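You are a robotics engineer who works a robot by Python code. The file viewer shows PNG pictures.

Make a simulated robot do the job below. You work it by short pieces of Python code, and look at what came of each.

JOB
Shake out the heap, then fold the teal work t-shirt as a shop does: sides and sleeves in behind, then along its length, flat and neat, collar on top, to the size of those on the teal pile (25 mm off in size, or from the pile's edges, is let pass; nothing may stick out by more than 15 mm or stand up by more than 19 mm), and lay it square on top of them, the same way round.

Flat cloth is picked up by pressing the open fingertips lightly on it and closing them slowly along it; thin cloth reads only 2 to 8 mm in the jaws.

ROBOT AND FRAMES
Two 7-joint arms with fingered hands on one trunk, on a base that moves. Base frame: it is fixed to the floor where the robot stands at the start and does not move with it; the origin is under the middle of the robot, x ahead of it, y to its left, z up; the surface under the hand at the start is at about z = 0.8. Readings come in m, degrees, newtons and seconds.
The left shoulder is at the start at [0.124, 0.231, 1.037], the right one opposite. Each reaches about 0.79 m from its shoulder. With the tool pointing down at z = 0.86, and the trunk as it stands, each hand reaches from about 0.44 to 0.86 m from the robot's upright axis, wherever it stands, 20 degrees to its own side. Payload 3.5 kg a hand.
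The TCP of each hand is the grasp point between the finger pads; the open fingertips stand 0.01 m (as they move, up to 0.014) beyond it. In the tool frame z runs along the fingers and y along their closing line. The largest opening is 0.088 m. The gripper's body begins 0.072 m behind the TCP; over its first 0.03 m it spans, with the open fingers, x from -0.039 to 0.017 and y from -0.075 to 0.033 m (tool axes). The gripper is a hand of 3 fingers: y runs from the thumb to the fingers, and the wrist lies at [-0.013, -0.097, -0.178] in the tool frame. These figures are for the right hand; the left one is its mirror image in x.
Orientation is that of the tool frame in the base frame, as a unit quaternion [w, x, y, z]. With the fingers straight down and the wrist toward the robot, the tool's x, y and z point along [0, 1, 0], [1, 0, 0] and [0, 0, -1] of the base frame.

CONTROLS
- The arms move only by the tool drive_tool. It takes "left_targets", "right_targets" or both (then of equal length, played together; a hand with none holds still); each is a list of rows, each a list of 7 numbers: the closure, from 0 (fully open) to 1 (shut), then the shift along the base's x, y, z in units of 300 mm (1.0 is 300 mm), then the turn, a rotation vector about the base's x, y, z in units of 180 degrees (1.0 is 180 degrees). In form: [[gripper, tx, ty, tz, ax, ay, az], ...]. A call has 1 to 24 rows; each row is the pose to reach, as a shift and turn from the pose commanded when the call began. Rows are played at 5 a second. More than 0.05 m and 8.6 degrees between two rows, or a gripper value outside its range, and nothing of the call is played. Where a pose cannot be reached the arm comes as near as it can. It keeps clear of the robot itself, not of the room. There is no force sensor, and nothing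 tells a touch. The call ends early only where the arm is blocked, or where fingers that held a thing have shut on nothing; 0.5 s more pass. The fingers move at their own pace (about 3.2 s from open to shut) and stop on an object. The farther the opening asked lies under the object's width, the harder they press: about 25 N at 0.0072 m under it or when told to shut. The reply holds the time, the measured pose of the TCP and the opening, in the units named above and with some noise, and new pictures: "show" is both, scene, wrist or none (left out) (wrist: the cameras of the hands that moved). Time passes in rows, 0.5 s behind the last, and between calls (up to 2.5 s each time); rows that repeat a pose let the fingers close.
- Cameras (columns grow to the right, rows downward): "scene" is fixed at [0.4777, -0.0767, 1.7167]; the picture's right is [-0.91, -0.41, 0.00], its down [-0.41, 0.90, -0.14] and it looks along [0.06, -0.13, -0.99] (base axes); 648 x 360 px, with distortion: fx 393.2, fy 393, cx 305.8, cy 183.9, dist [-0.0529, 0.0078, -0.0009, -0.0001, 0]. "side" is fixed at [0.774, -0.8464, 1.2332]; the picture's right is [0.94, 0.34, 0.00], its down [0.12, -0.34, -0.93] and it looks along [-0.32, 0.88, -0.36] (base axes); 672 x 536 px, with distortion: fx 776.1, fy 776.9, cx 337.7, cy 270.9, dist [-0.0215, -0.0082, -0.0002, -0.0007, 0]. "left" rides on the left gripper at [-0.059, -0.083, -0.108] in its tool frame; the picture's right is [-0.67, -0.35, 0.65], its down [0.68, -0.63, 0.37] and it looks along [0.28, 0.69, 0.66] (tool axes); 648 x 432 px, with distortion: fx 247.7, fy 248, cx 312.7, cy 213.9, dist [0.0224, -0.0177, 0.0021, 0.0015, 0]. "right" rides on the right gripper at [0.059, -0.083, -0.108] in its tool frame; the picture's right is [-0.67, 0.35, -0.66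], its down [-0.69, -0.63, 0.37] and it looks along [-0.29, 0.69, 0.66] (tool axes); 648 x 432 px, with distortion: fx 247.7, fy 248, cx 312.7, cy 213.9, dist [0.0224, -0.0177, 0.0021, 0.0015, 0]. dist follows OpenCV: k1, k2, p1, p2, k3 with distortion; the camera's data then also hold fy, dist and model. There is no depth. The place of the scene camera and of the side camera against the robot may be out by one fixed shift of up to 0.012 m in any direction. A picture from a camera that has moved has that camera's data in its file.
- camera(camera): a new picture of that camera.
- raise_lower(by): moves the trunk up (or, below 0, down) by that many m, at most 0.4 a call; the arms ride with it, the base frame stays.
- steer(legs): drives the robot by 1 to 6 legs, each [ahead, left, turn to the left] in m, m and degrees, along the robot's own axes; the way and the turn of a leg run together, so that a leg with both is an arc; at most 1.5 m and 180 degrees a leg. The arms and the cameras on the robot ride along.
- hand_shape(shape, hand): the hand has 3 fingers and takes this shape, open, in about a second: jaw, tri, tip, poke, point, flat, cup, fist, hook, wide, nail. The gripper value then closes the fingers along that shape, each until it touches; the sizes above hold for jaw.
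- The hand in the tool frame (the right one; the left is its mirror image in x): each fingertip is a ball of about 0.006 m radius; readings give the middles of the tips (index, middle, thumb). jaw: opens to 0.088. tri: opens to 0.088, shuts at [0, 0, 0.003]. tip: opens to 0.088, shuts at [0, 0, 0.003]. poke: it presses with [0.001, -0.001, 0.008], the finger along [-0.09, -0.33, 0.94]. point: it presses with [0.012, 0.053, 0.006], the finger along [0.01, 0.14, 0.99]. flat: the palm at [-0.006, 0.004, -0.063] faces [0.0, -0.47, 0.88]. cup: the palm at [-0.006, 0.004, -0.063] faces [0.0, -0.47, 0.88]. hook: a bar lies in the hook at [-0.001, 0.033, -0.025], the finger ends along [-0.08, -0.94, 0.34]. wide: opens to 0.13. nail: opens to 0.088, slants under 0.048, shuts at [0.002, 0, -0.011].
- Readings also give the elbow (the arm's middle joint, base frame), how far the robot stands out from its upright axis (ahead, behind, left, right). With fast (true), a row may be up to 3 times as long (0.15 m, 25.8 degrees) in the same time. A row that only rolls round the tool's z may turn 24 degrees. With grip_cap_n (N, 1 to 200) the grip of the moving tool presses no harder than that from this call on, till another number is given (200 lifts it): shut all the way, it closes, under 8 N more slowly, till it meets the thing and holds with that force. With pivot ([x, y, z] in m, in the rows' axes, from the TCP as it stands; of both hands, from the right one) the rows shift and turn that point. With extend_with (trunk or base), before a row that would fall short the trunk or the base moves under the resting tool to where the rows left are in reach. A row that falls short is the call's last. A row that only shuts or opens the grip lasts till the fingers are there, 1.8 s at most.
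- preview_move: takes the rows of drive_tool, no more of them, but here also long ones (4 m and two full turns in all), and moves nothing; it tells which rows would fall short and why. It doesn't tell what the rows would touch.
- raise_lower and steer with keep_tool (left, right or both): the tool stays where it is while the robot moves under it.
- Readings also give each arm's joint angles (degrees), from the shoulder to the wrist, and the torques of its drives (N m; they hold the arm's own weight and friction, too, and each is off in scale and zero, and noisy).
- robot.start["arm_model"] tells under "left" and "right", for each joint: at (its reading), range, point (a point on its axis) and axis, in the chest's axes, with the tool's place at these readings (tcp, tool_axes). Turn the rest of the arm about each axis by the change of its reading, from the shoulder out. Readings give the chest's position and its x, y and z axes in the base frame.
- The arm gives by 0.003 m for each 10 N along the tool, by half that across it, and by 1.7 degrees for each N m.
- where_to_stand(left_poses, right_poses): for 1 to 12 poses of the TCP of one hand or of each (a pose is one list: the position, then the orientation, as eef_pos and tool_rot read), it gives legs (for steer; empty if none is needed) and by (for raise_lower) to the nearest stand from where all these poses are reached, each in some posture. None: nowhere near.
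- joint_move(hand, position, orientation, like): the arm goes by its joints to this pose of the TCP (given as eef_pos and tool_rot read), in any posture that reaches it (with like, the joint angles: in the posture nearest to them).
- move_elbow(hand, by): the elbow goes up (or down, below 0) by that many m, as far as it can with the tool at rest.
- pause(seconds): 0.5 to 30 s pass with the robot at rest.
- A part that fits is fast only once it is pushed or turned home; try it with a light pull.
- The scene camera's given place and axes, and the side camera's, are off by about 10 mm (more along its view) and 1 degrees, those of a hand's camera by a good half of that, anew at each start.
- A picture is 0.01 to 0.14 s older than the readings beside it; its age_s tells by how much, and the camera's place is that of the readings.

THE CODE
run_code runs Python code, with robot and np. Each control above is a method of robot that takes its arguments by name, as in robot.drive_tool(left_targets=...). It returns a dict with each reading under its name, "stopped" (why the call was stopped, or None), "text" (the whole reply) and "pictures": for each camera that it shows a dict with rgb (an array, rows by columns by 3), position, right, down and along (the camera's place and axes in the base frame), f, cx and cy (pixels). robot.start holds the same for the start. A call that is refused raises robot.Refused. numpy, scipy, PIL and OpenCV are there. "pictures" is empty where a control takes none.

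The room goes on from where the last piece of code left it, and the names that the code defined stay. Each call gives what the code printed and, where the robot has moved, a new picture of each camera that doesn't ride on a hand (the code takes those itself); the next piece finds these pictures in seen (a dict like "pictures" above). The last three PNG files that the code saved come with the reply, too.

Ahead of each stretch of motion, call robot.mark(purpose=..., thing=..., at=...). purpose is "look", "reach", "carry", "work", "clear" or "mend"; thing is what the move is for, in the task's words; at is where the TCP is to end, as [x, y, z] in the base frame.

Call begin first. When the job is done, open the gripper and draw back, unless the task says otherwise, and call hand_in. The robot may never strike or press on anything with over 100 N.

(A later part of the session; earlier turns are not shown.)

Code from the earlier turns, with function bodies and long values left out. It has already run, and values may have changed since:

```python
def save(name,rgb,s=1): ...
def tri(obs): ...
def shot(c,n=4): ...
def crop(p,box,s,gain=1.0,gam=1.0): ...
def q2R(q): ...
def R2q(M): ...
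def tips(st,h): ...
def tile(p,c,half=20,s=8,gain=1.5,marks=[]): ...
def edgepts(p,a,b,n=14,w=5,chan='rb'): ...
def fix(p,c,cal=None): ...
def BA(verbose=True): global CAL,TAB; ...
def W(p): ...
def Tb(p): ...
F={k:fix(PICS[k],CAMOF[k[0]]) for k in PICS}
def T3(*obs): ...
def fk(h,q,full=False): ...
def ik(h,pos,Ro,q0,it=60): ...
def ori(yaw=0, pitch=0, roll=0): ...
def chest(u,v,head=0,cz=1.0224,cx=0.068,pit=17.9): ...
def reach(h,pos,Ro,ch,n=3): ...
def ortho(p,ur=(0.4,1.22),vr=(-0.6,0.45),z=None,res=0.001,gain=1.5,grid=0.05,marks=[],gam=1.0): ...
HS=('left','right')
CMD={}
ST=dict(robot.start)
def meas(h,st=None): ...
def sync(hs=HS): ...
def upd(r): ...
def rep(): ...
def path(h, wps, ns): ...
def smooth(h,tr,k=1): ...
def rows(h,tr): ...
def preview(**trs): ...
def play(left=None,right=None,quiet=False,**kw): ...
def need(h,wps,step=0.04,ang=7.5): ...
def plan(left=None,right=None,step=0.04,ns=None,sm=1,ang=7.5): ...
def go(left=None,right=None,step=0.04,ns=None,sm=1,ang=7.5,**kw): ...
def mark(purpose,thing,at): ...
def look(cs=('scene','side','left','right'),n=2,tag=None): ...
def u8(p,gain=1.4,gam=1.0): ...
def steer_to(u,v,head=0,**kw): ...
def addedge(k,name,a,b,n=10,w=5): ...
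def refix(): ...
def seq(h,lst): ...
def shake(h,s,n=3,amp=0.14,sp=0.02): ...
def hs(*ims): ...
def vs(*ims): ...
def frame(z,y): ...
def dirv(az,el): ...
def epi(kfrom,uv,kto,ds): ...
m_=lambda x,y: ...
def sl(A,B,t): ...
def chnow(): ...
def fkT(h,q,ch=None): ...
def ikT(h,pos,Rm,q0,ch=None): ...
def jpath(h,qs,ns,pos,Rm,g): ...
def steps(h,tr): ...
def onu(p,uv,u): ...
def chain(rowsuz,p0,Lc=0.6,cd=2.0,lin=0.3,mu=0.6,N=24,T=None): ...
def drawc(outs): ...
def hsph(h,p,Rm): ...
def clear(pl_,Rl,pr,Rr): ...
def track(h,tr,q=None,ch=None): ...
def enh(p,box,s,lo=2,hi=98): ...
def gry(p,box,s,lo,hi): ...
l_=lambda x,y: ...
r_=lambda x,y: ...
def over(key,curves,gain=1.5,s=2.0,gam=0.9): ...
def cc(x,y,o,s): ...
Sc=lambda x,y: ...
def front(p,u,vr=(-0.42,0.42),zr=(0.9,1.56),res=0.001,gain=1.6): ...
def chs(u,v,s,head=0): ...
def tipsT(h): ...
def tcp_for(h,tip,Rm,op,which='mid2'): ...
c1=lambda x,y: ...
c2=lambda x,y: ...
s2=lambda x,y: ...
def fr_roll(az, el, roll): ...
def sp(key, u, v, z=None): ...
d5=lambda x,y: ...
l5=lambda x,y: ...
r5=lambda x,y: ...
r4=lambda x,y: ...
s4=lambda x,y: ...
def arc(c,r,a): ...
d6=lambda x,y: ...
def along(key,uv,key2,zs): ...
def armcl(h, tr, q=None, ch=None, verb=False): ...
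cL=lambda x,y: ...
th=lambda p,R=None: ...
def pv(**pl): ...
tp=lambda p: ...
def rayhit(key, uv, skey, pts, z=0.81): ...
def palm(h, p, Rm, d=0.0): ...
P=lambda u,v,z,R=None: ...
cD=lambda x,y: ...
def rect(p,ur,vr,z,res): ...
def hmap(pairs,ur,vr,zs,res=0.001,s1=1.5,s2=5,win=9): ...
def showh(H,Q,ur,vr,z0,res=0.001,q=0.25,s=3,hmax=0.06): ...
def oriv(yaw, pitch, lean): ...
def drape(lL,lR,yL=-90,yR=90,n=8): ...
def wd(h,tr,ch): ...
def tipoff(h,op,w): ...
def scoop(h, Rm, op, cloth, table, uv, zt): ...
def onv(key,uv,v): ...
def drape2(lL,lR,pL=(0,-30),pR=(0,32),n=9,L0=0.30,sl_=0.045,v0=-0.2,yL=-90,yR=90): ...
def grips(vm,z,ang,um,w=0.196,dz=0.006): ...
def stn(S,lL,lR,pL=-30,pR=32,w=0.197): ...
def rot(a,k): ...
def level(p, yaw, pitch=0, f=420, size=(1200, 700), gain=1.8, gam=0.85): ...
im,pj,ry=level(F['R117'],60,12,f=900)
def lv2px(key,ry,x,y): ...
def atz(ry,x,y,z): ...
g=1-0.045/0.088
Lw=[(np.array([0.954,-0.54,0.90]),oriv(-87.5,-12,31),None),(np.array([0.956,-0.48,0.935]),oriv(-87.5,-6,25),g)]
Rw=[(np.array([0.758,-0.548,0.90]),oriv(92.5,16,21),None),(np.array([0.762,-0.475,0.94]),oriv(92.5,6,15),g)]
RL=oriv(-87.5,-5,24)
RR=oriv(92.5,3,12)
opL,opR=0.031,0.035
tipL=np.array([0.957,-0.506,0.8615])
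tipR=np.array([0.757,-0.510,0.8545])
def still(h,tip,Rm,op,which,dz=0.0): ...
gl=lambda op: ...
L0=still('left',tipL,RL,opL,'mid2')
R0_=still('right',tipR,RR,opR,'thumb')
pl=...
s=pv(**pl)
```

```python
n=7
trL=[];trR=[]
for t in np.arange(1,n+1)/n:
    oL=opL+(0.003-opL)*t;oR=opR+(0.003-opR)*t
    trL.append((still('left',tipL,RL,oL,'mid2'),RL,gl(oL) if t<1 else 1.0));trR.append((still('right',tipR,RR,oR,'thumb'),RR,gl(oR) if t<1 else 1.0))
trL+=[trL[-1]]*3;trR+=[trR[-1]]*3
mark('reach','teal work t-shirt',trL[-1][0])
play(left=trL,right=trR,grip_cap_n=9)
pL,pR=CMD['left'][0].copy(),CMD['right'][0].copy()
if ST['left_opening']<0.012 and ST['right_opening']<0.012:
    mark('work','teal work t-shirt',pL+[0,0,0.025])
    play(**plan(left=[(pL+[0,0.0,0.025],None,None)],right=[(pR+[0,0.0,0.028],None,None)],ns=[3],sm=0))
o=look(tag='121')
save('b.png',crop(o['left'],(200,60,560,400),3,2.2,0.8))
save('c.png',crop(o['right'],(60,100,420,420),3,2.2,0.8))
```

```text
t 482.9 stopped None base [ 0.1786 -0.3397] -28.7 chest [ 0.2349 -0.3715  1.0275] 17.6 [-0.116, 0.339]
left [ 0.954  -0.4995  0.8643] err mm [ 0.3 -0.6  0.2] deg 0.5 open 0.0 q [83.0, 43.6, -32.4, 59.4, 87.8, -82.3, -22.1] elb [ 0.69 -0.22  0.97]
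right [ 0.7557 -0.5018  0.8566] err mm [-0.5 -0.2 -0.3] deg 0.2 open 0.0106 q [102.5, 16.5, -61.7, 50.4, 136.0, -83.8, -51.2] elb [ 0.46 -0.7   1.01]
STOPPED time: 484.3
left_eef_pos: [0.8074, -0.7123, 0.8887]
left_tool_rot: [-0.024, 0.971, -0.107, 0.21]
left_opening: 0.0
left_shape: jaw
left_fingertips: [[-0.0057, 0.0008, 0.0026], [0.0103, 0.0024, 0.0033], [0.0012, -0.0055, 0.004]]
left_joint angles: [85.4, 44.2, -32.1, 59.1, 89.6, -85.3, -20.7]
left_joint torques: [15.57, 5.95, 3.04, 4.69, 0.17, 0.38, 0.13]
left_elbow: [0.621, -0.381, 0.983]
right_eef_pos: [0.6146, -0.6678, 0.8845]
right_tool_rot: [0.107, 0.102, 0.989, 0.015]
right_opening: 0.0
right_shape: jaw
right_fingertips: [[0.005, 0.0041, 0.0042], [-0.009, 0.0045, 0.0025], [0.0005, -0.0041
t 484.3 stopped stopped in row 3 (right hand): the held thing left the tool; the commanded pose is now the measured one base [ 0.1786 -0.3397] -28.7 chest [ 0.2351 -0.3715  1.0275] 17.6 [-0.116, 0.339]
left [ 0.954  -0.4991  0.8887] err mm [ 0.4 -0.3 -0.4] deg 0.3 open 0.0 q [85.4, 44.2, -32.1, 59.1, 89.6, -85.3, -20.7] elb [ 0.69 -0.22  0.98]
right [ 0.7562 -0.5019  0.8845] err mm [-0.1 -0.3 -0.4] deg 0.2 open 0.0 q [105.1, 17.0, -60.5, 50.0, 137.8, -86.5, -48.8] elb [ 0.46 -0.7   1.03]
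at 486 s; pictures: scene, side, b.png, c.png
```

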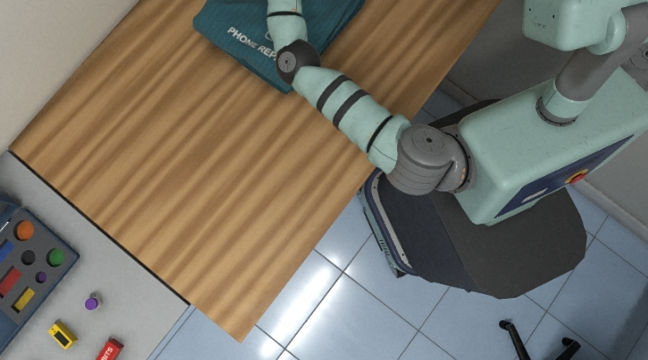

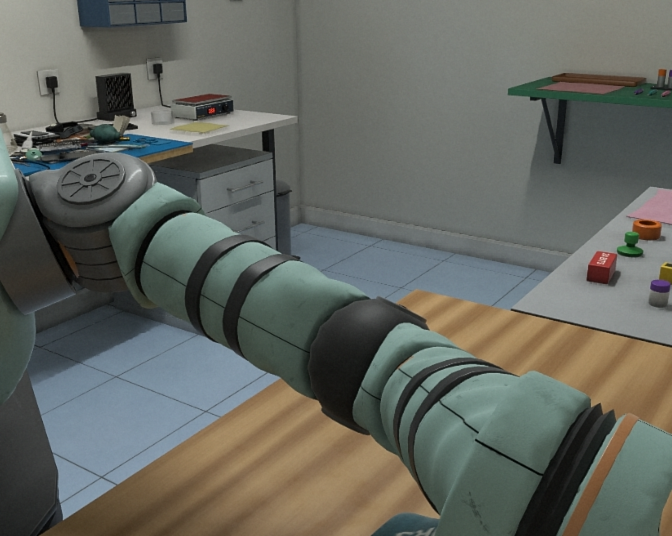

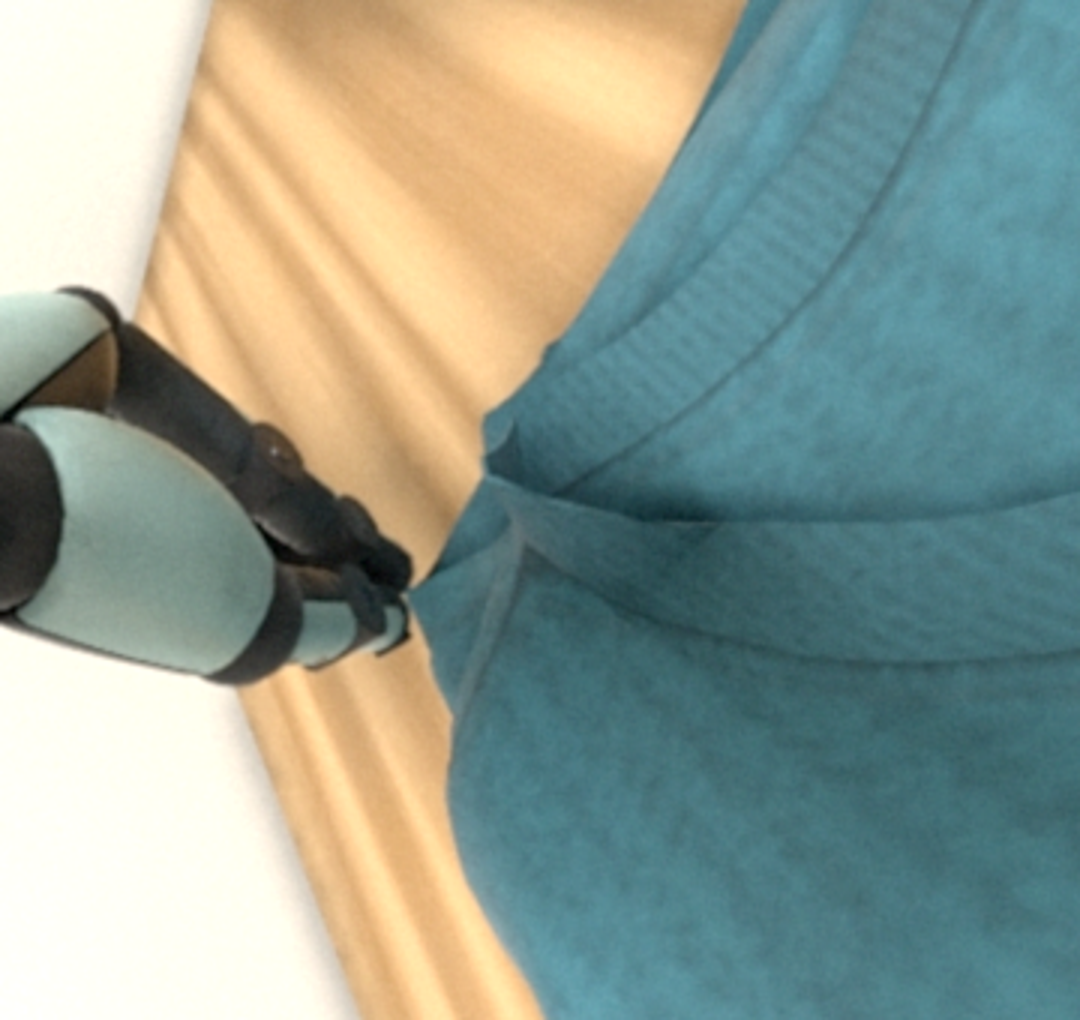

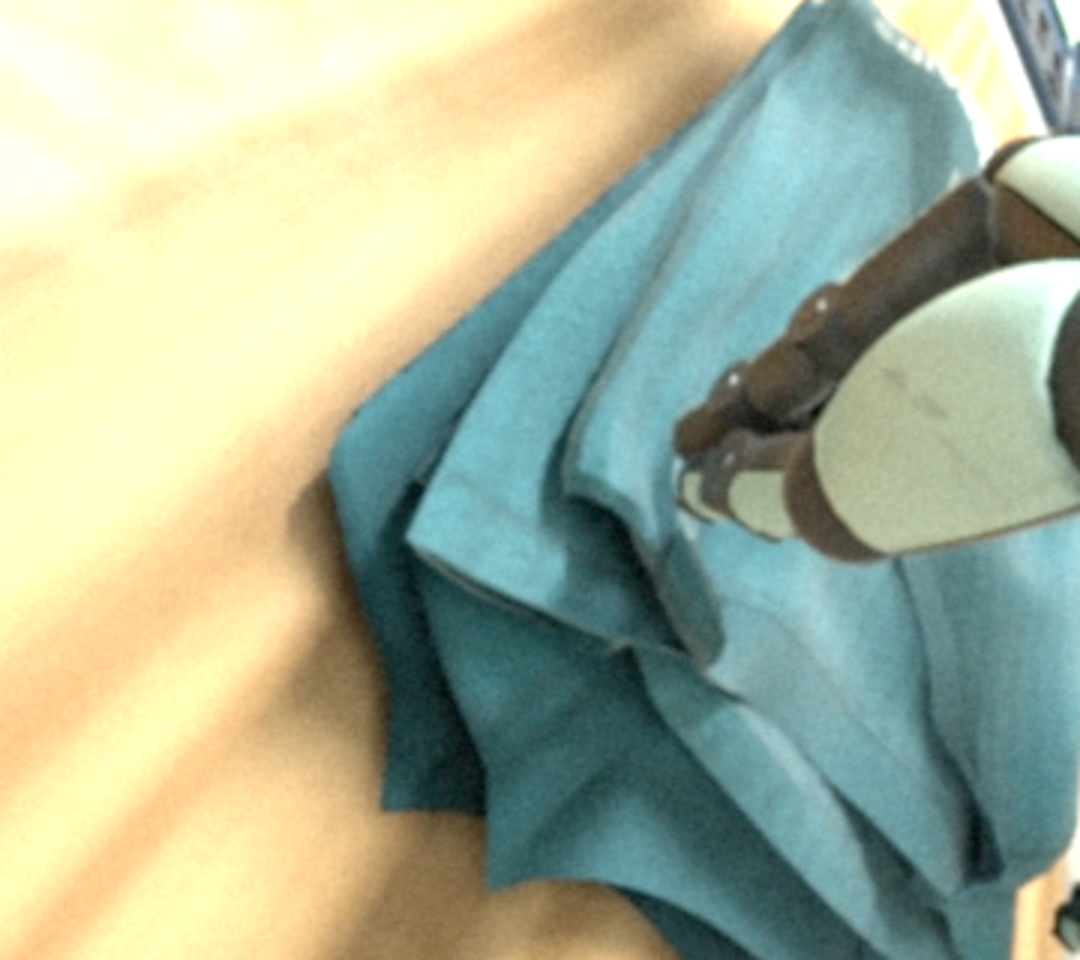

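```python
o=look(tag='122')
save('a.png',hs(ortho(F['L122'],(0.70,1.02),(-0.58,-0.38),z=0.86,res=0.0004,gain=2.0),ortho(F['R122'],(0.70,1.02),(-0.58,-0.38),z=0.86,res=0.0004,gain=1.9)))
im3,pj3,ry3=level(F['R122'],30,35,f=1100,size=(1200,800),gain=2.0,gam=0.8);save('b.png',im3)
print(Tb(np.array(F['R122']['position'])),Tb(np.array(F['L122']['position'])))
```

```text
[ 0.6889 -0.5857  0.9722] [ 0.8565 -0.4264  0.9738]
at 489 s; pictures: a.png, b.png
```

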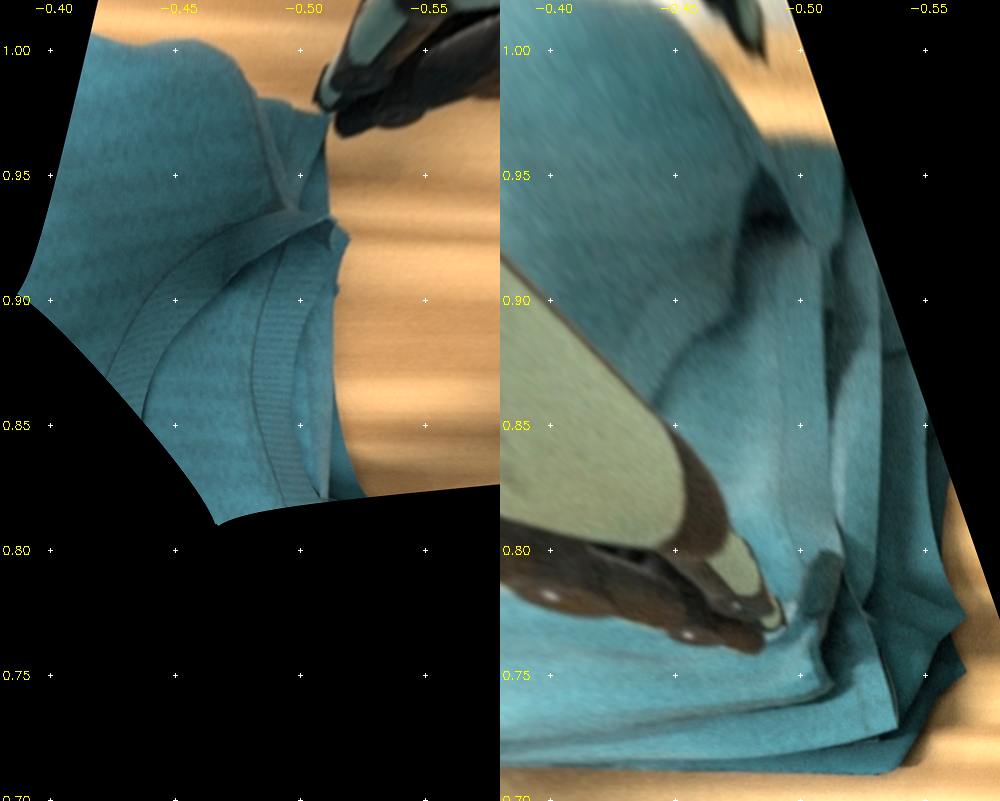

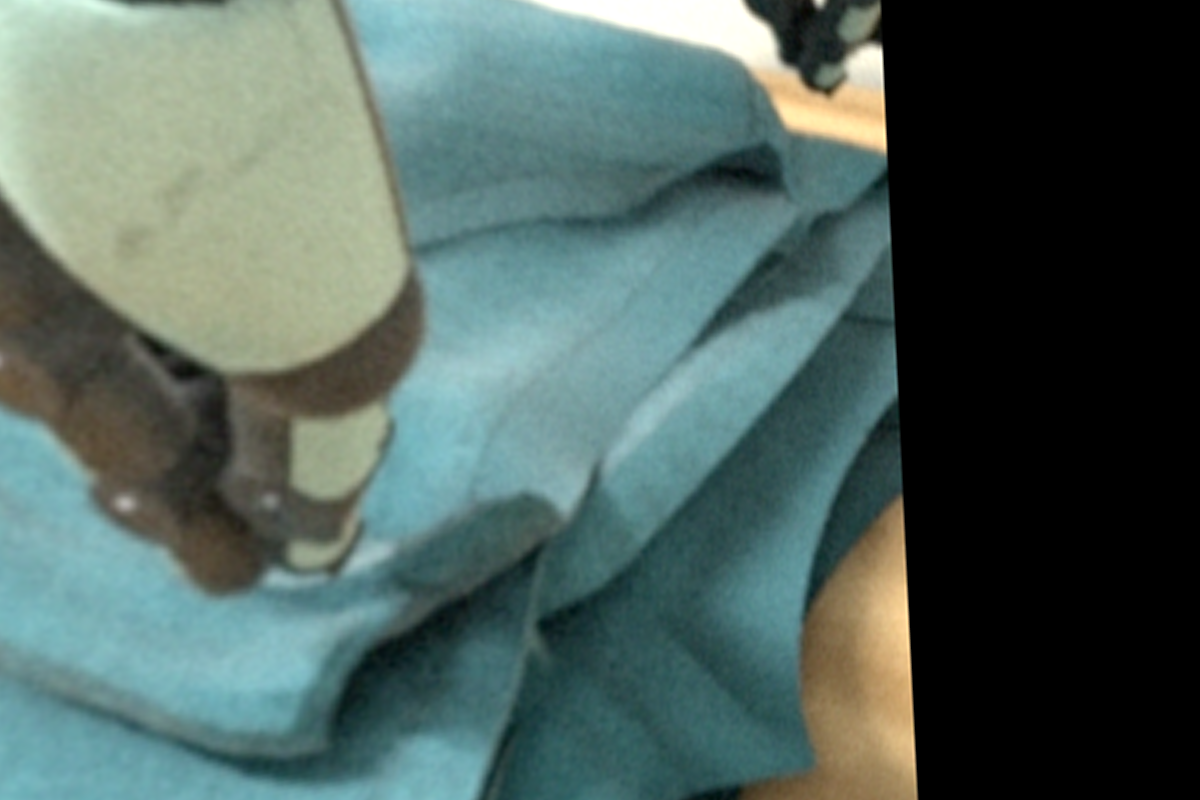

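```python
RL=oriv(-87.5,-31,27);RR=oriv(92.5,32,12)
scL=[((0.957,-0.506,0.853),0.05),((0.957,-0.490,0.8525),0.042),((0.957,-0.478,0.854),0.026),((0.957,-0.472,0.857),0.003)]
scR=[((0.762,-0.521,0.850),0.05),((0.762,-0.505,0.8495),0.042),((0.762,-0.492,0.850),0.026),((0.762,-0.484,0.853),0.003)]
WL=[(tcp_for('left',p,RL,op,'mid2'),RL,gl(op)) for p,op in scL];WR=[(tcp_for('right',p,RR,op,'thumb'),RR,gl(op)) for p,op in scR]
print([a[0].round(3) for a in WL],[a[0].round(3) for a in WR],np.round(wd('left',WL,chnow()),3))
pl=plan(left=[(WL[0][0]+[0,-0.008,0.032],RL,gl(0.045)),WL[0]],right=[(WR[0][0]+[0,-0.008,0.032],RR,gl(0.045)),WR[0]],ns=[8,4],sm=1)
s=pv(**pl);print(s)
if 'every row' in s:
    mark('mend','teal work t-shirt',WL[0][0])
    play(**pl,grip_cap_n=200)
    print(tipsT('left'),tipsT('right'))
    o=look(tag='123')
    save('b.png',crop(o['left'],(200,100,500,360),3.6,2.2,0.8))
    im3,pj3,ry3=level(F['R123'],45,15,f=1100,size=(1300,700),gain=2.0,gam=0.8);save('c.png',im3)
```

```text
[array([ 0.953, -0.48 ,  0.87 ]), array([ 0.953, -0.468,  0.868]), array([ 0.953, -0.463,  0.865]), array([ 0.954, -0.467,  0.862])] [array([ 0.76 , -0.495,  0.869]), array([ 0.761, -0.482,  0.866]), array([ 0.761, -0.476,  0.862]), array([ 0.761, -0.478,  0.859])] [0.567 0.56  0.558 0.56 ]
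every row is in reach
t 494.0 stopped None base [ 0.1786 -0.3397] -28.7 chest [ 0.2348 -0.3719  1.0274] 17.6 [-0.116, 0.339]
left [ 0.9528 -0.4812  0.871 ] err mm [ 0.1 -0.7  0.5] deg 0.3 open 0.0497 q [94.2, 37.0, -42.7, 46.9, 84.8, -101.5, -19.6] elb [ 0.69 -0.27  1.01]
right [ 0.7606 -0.4952  0.8685] err mm [ 0.1 -0.2 -0.1] deg 0.2 open 0.048 q [91.5, 11.1, -38.9, 39.3, 145.7, -91.4, -61.2] elb [ 0.45 -0.69  0.96]
[[ 0.9504 -0.5052  0.8506]
 [ 0.9636 -0.5086  0.8571]
 [ 0.9533 -0.4532  0.8847]] [[ 0.7549 -0.4672  0.8814]
 [ 0.7699 -0.4683  0.8833]
 [ 0.7616 -0.5197  0.8503]]
at 494 s; pictures: scene, side, b.png, c.png
```

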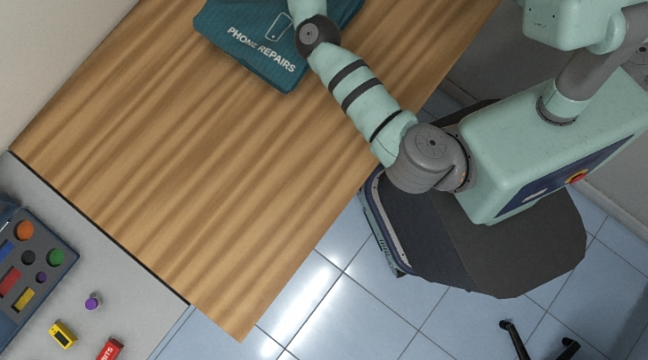

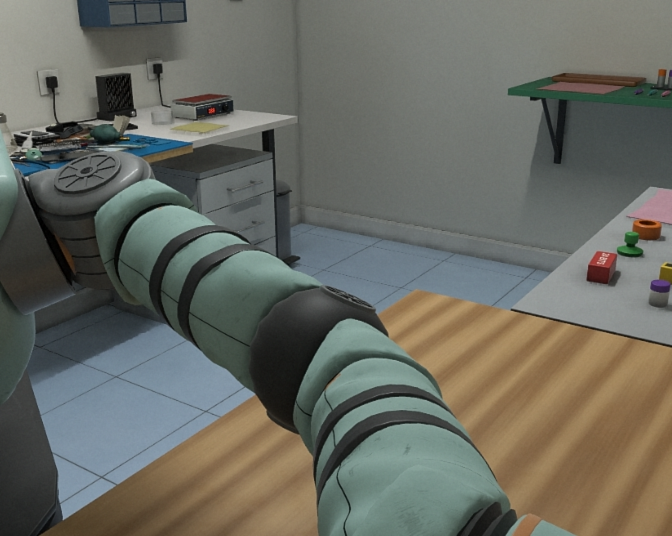

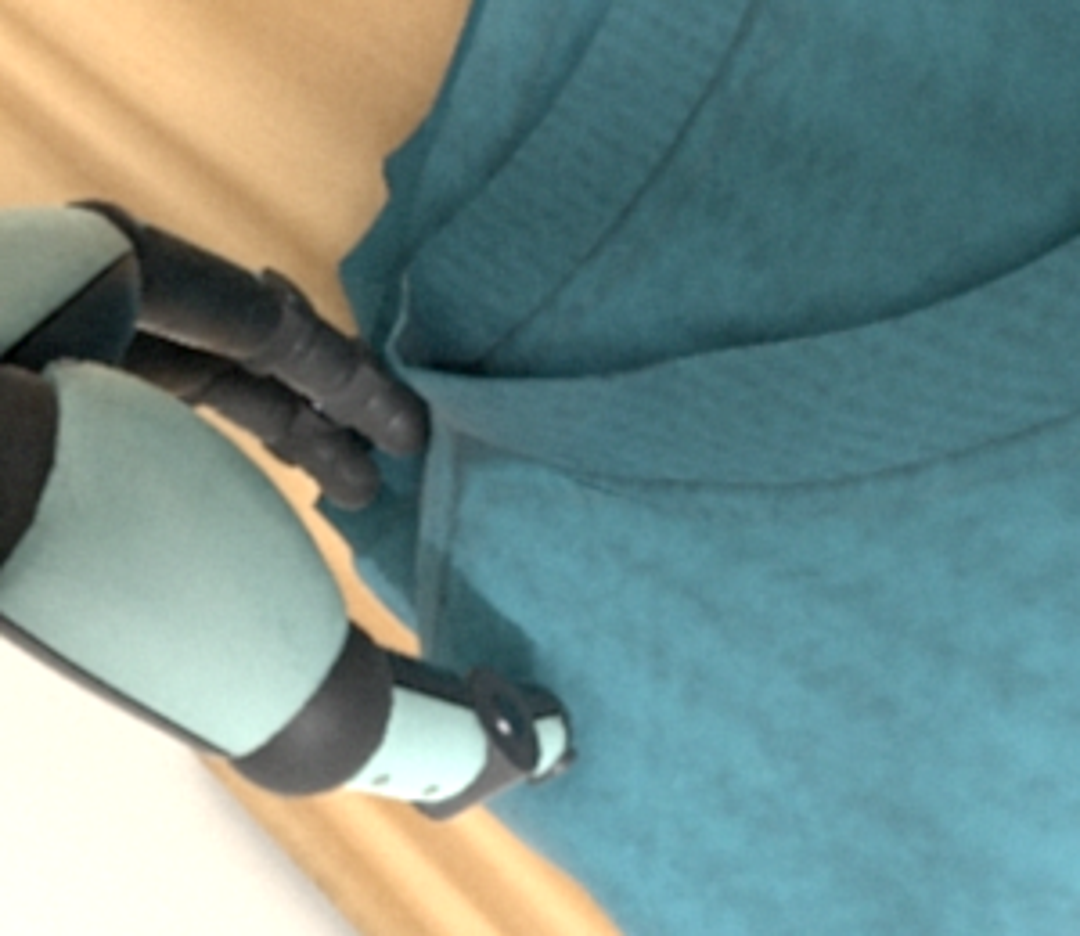

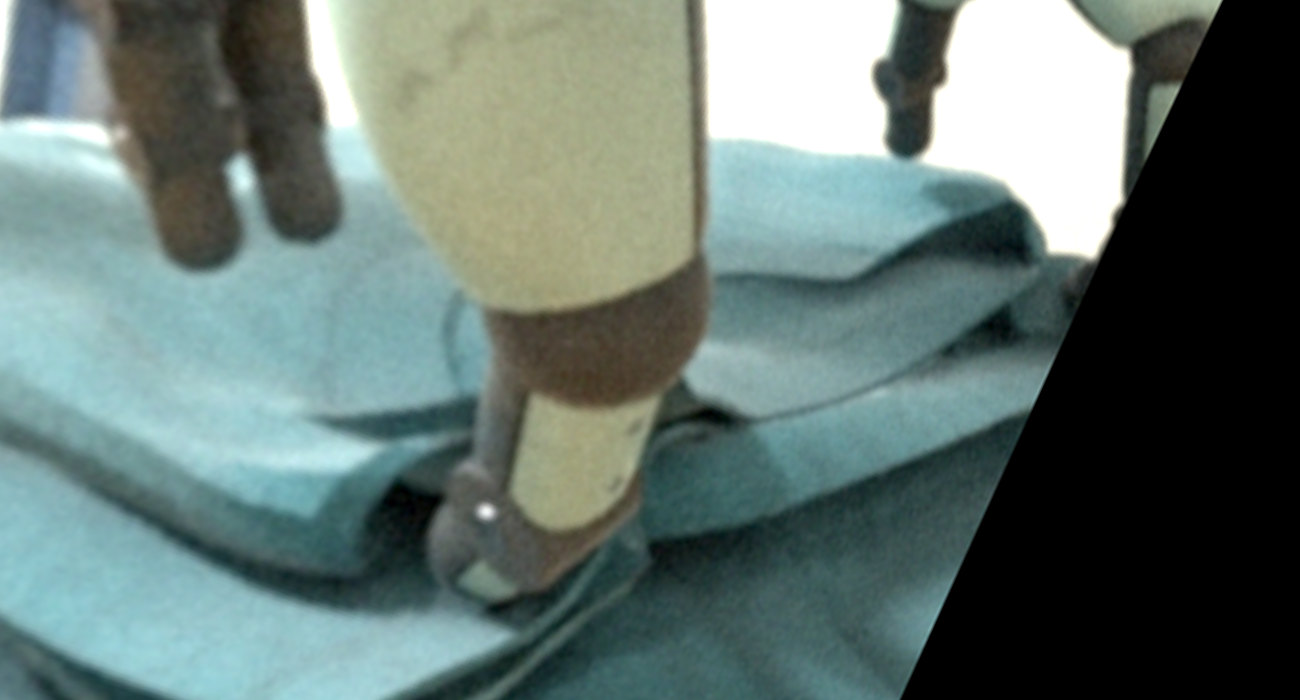

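```python
scL=[((0.957,-0.506,0.853),0.05),((0.957,-0.490,0.8505),0.042),((0.957,-0.478,0.852),0.026),((0.957,-0.472,0.856),0.003)]
WL=[(tcp_for('left',p,RL,op,'mid2'),RL,gl(op)) for p,op in scL]
pl=plan(left=WL[1:],right=WR[1:],ns=[3,4,5],sm=0)
for h in HS:
    a=pl[h][-1];pl[h][-1]=(a[0],a[1],1.0);pl[h]+=[pl[h][-1]]*2
s=pv(**pl);print(s)
if 'every row' in s:
    mark('mend','teal work t-shirt',WL[-1][0])
    play(**pl)
    o=look(tag='124')
    save('b.png',crop(o['left'],(200,100,500,360),3.6,2.2,0.8))
    im3,pj3,ry3=level(F['R124'],45,15,f=1100,size=(1300,700),gain=2.0,gam=0.8);save('c.png',im3)
```

```text
every row is in reach
t 498.6 stopped None base [ 0.1786 -0.3397] -28.7 chest [ 0.2347 -0.3717  1.0274] 17.6 [-0.116, 0.339]
left [ 0.9533 -0.467   0.8618] err mm [-0.3 -0.4  0.4] deg 0.3 open 0.0044 q [91.5, 39.4, -42.1, 50.9, 85.2, -101.6, -18.9] elb [ 0.69 -0.26  1.  ]
right [ 0.7619 -0.4782  0.8591] err mm [ 0.5 -0.3 -0.1] deg 0.2 open 0.0055 q [91.2, 9.0, -39.1, 38.5, 144.0, -89.5, -62.5] elb [ 0.45 -0.68  0.95]
at 500 s; pictures: scene, side, b.png, c.png
```

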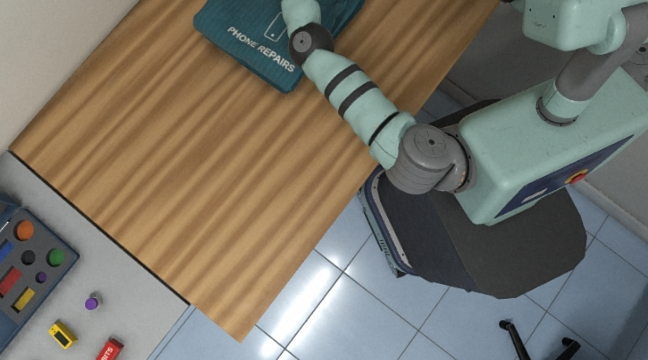

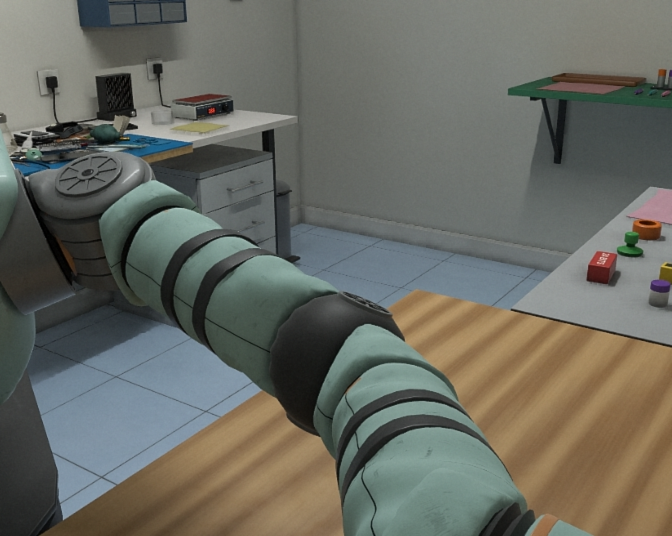

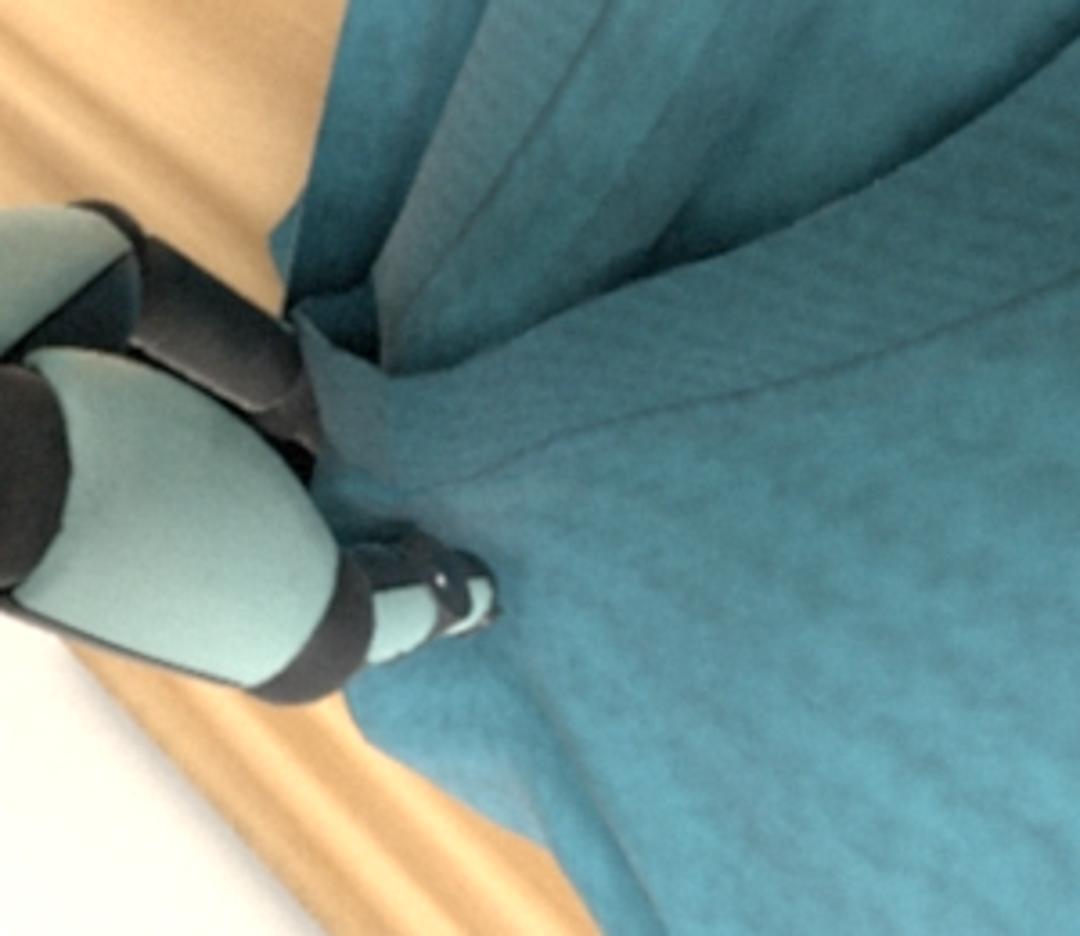

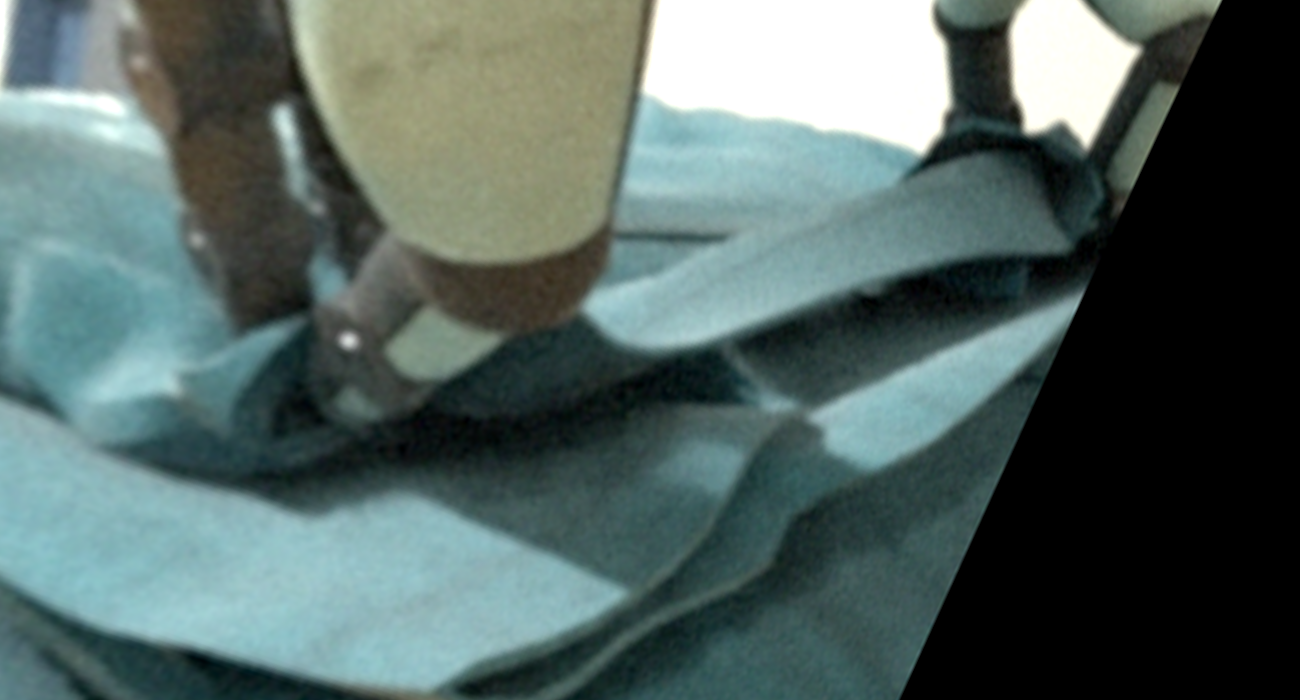

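```python
Lw=[(np.array([0.953,-0.472,0.895]),oriv(-87.5,-28,29),1.0),(np.array([0.952,-0.497,0.905]),oriv(-87.5,-25,32),1.0)]
Rw=[(np.array([0.759,-0.485,0.892]),oriv(92.5,32,12),1.0),(np.array([0.755,-0.511,0.902]),oriv(92.5,32,13),1.0)]
pl=plan(left=Lw,right=Rw,ns=[3,4],sm=1)
s=pv(**pl);print(s,np.round(wd('left',Lw,chnow()),3))
if 'every row' in s:
    mark('work','teal work t-shirt',Lw[-1][0])
    play(**pl)
    o=look(tag='125')
    save('a.png',hs(ortho(F['L125'],(0.70,1.03),(-0.58,-0.38),z=0.85,res=0.0005,gain=2.0),ortho(F['S125'],(0.68,1.03),(-0.5,-0.15),z=0.85,res=0.0005,gain=2)))
    save('b.png',crop(o['left'],(200,0,648,400),2.4,2.2,0.8))
    im3,pj3,ry3=level(F['R125'],55,20,f=800,size=(1300,700),gain=2.0,gam=0.8);save('c.png',im3)
```

```text
every row is in reach [0.553 0.552]
t 501.7 stopped None base [ 0.1786 -0.3397] -28.7 chest [ 0.2349 -0.372   1.0273] 17.6 [-0.116, 0.339]
left [ 0.952  -0.4972  0.9052] err mm [-0.  -0.2  0.2] deg 0.2 open 0.0018 q [93.9, 39.5, -40.4, 54.2, 83.7, -99.1, -18.3] elb [ 0.69 -0.26  1.01]
right [ 0.7545 -0.5112  0.9018] err mm [-0.5 -0.2 -0.2] deg 0.3 open 0.0033 q [91.5, 15.1, -37.0, 45.9, 145.5, -92.1, -56.3] elb [ 0.45 -0.71  0.96]
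at 502 s; pictures: scene, side, a.png, b.png, c.png
```

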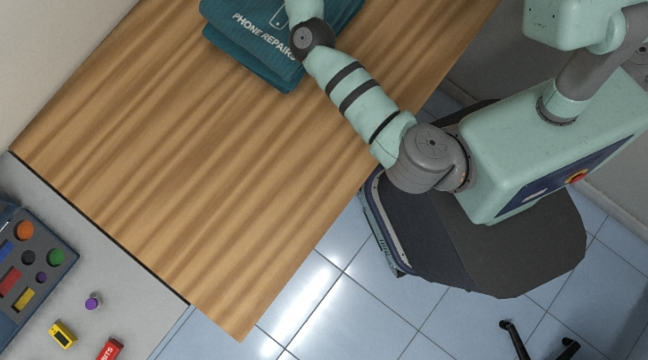

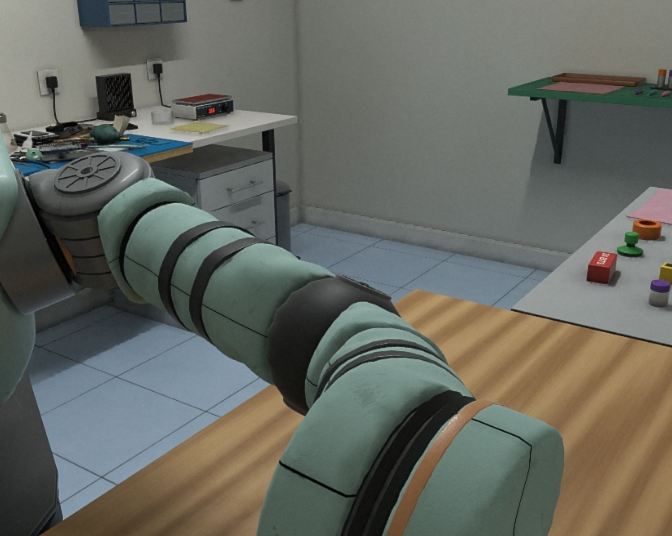

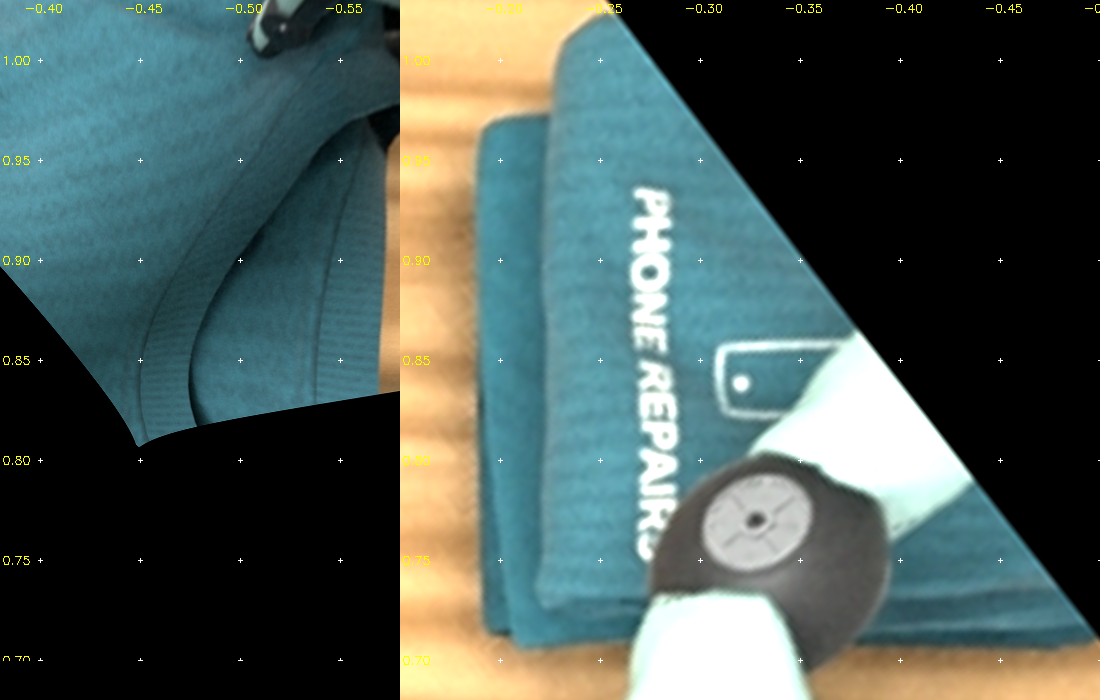

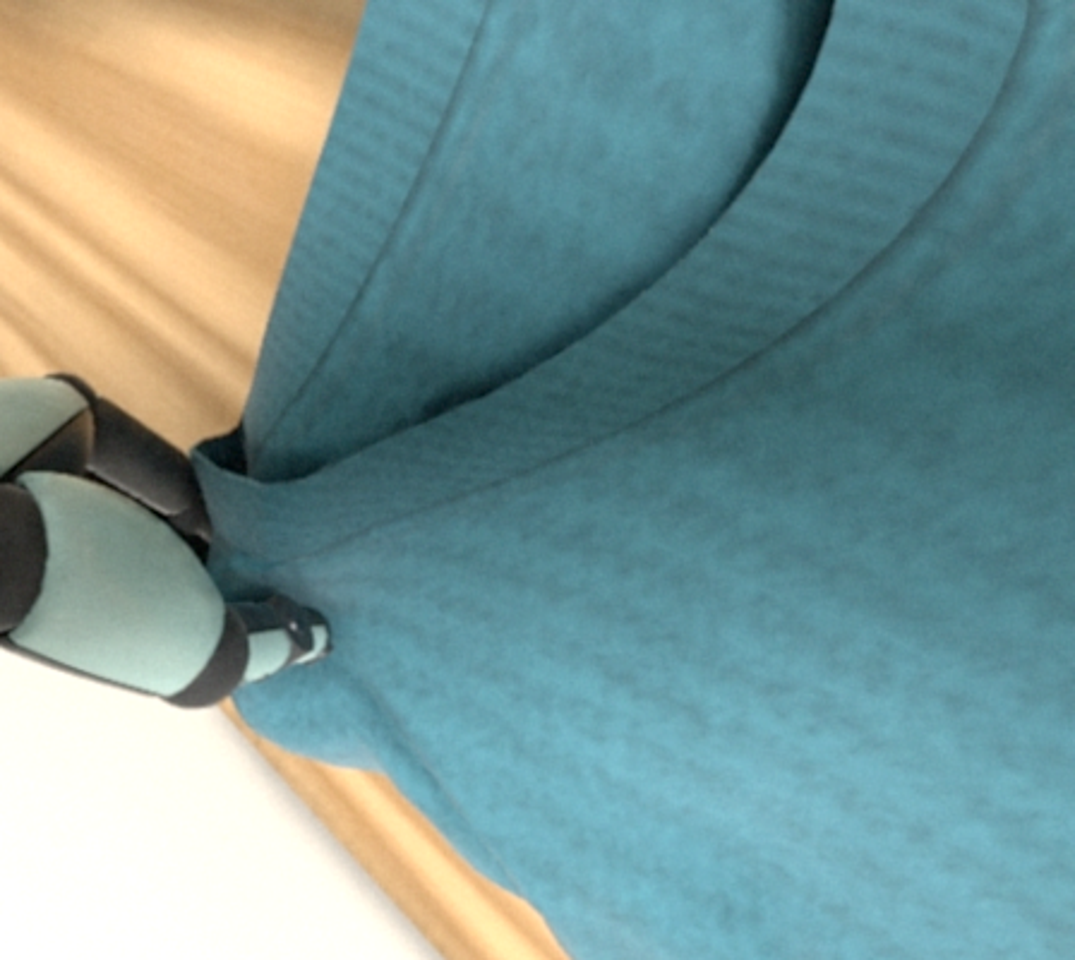

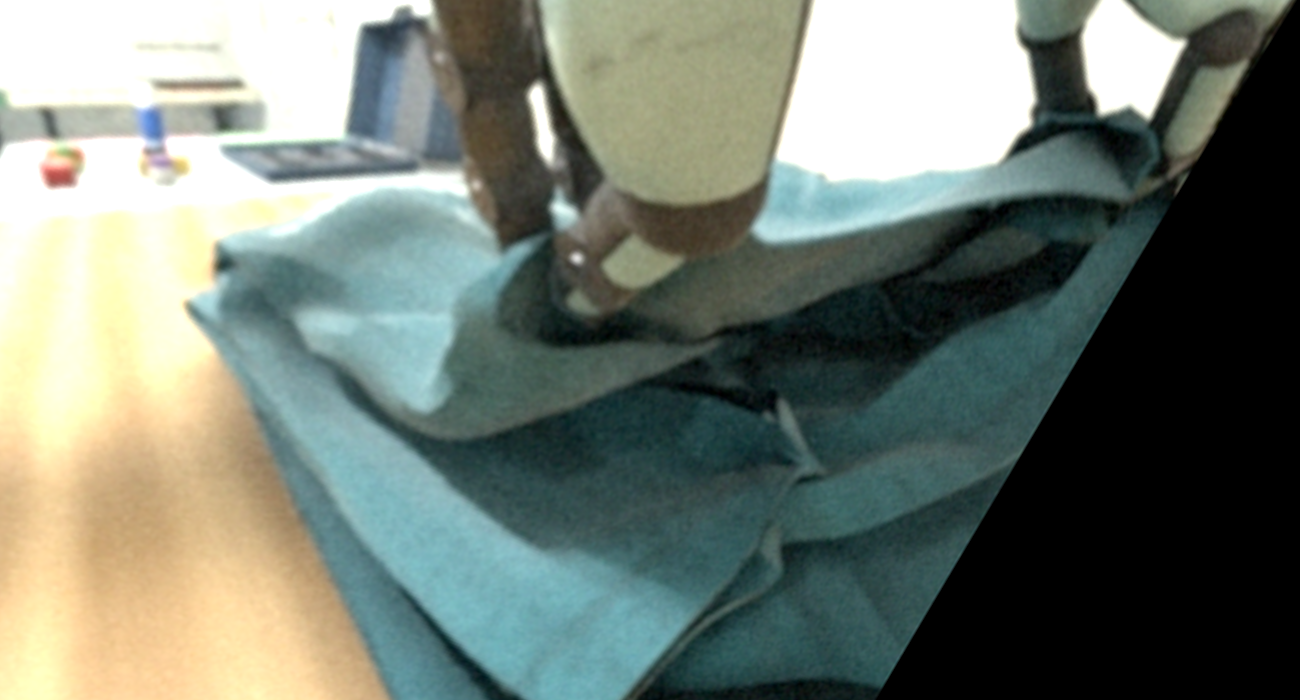

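```python
o=look(tag='126')
save('a.png',hs(ortho(F['R122'],(0.68,1.0),(-0.62,-0.4),z=0.848,res=0.0004,gain=2.0),ortho(F['R126'],(0.68,1.0),(-0.62,-0.4),z=0.848,res=0.0004,gain=2.0)))
save('b.png',crop(o['right'],(0,100,420,432),3,2.0,0.8))
save('c.png',hs(ortho(F['S122'],(0.68,1.05),(-0.5,-0.15),z=0.85,res=0.0005,gain=2),ortho(F['S126'],(0.68,1.05),(-0.5,-0.15),z=0.85,res=0.0005,gain=2)))
print(Tb(np.array(F['R126']['position'])),ST['left_opening'],ST['right_opening'])
```

```text
[ 0.688  -0.6271  0.9377] 0.0018 0.0033
at 502 s; pictures: a.png, b.png, c.png
```

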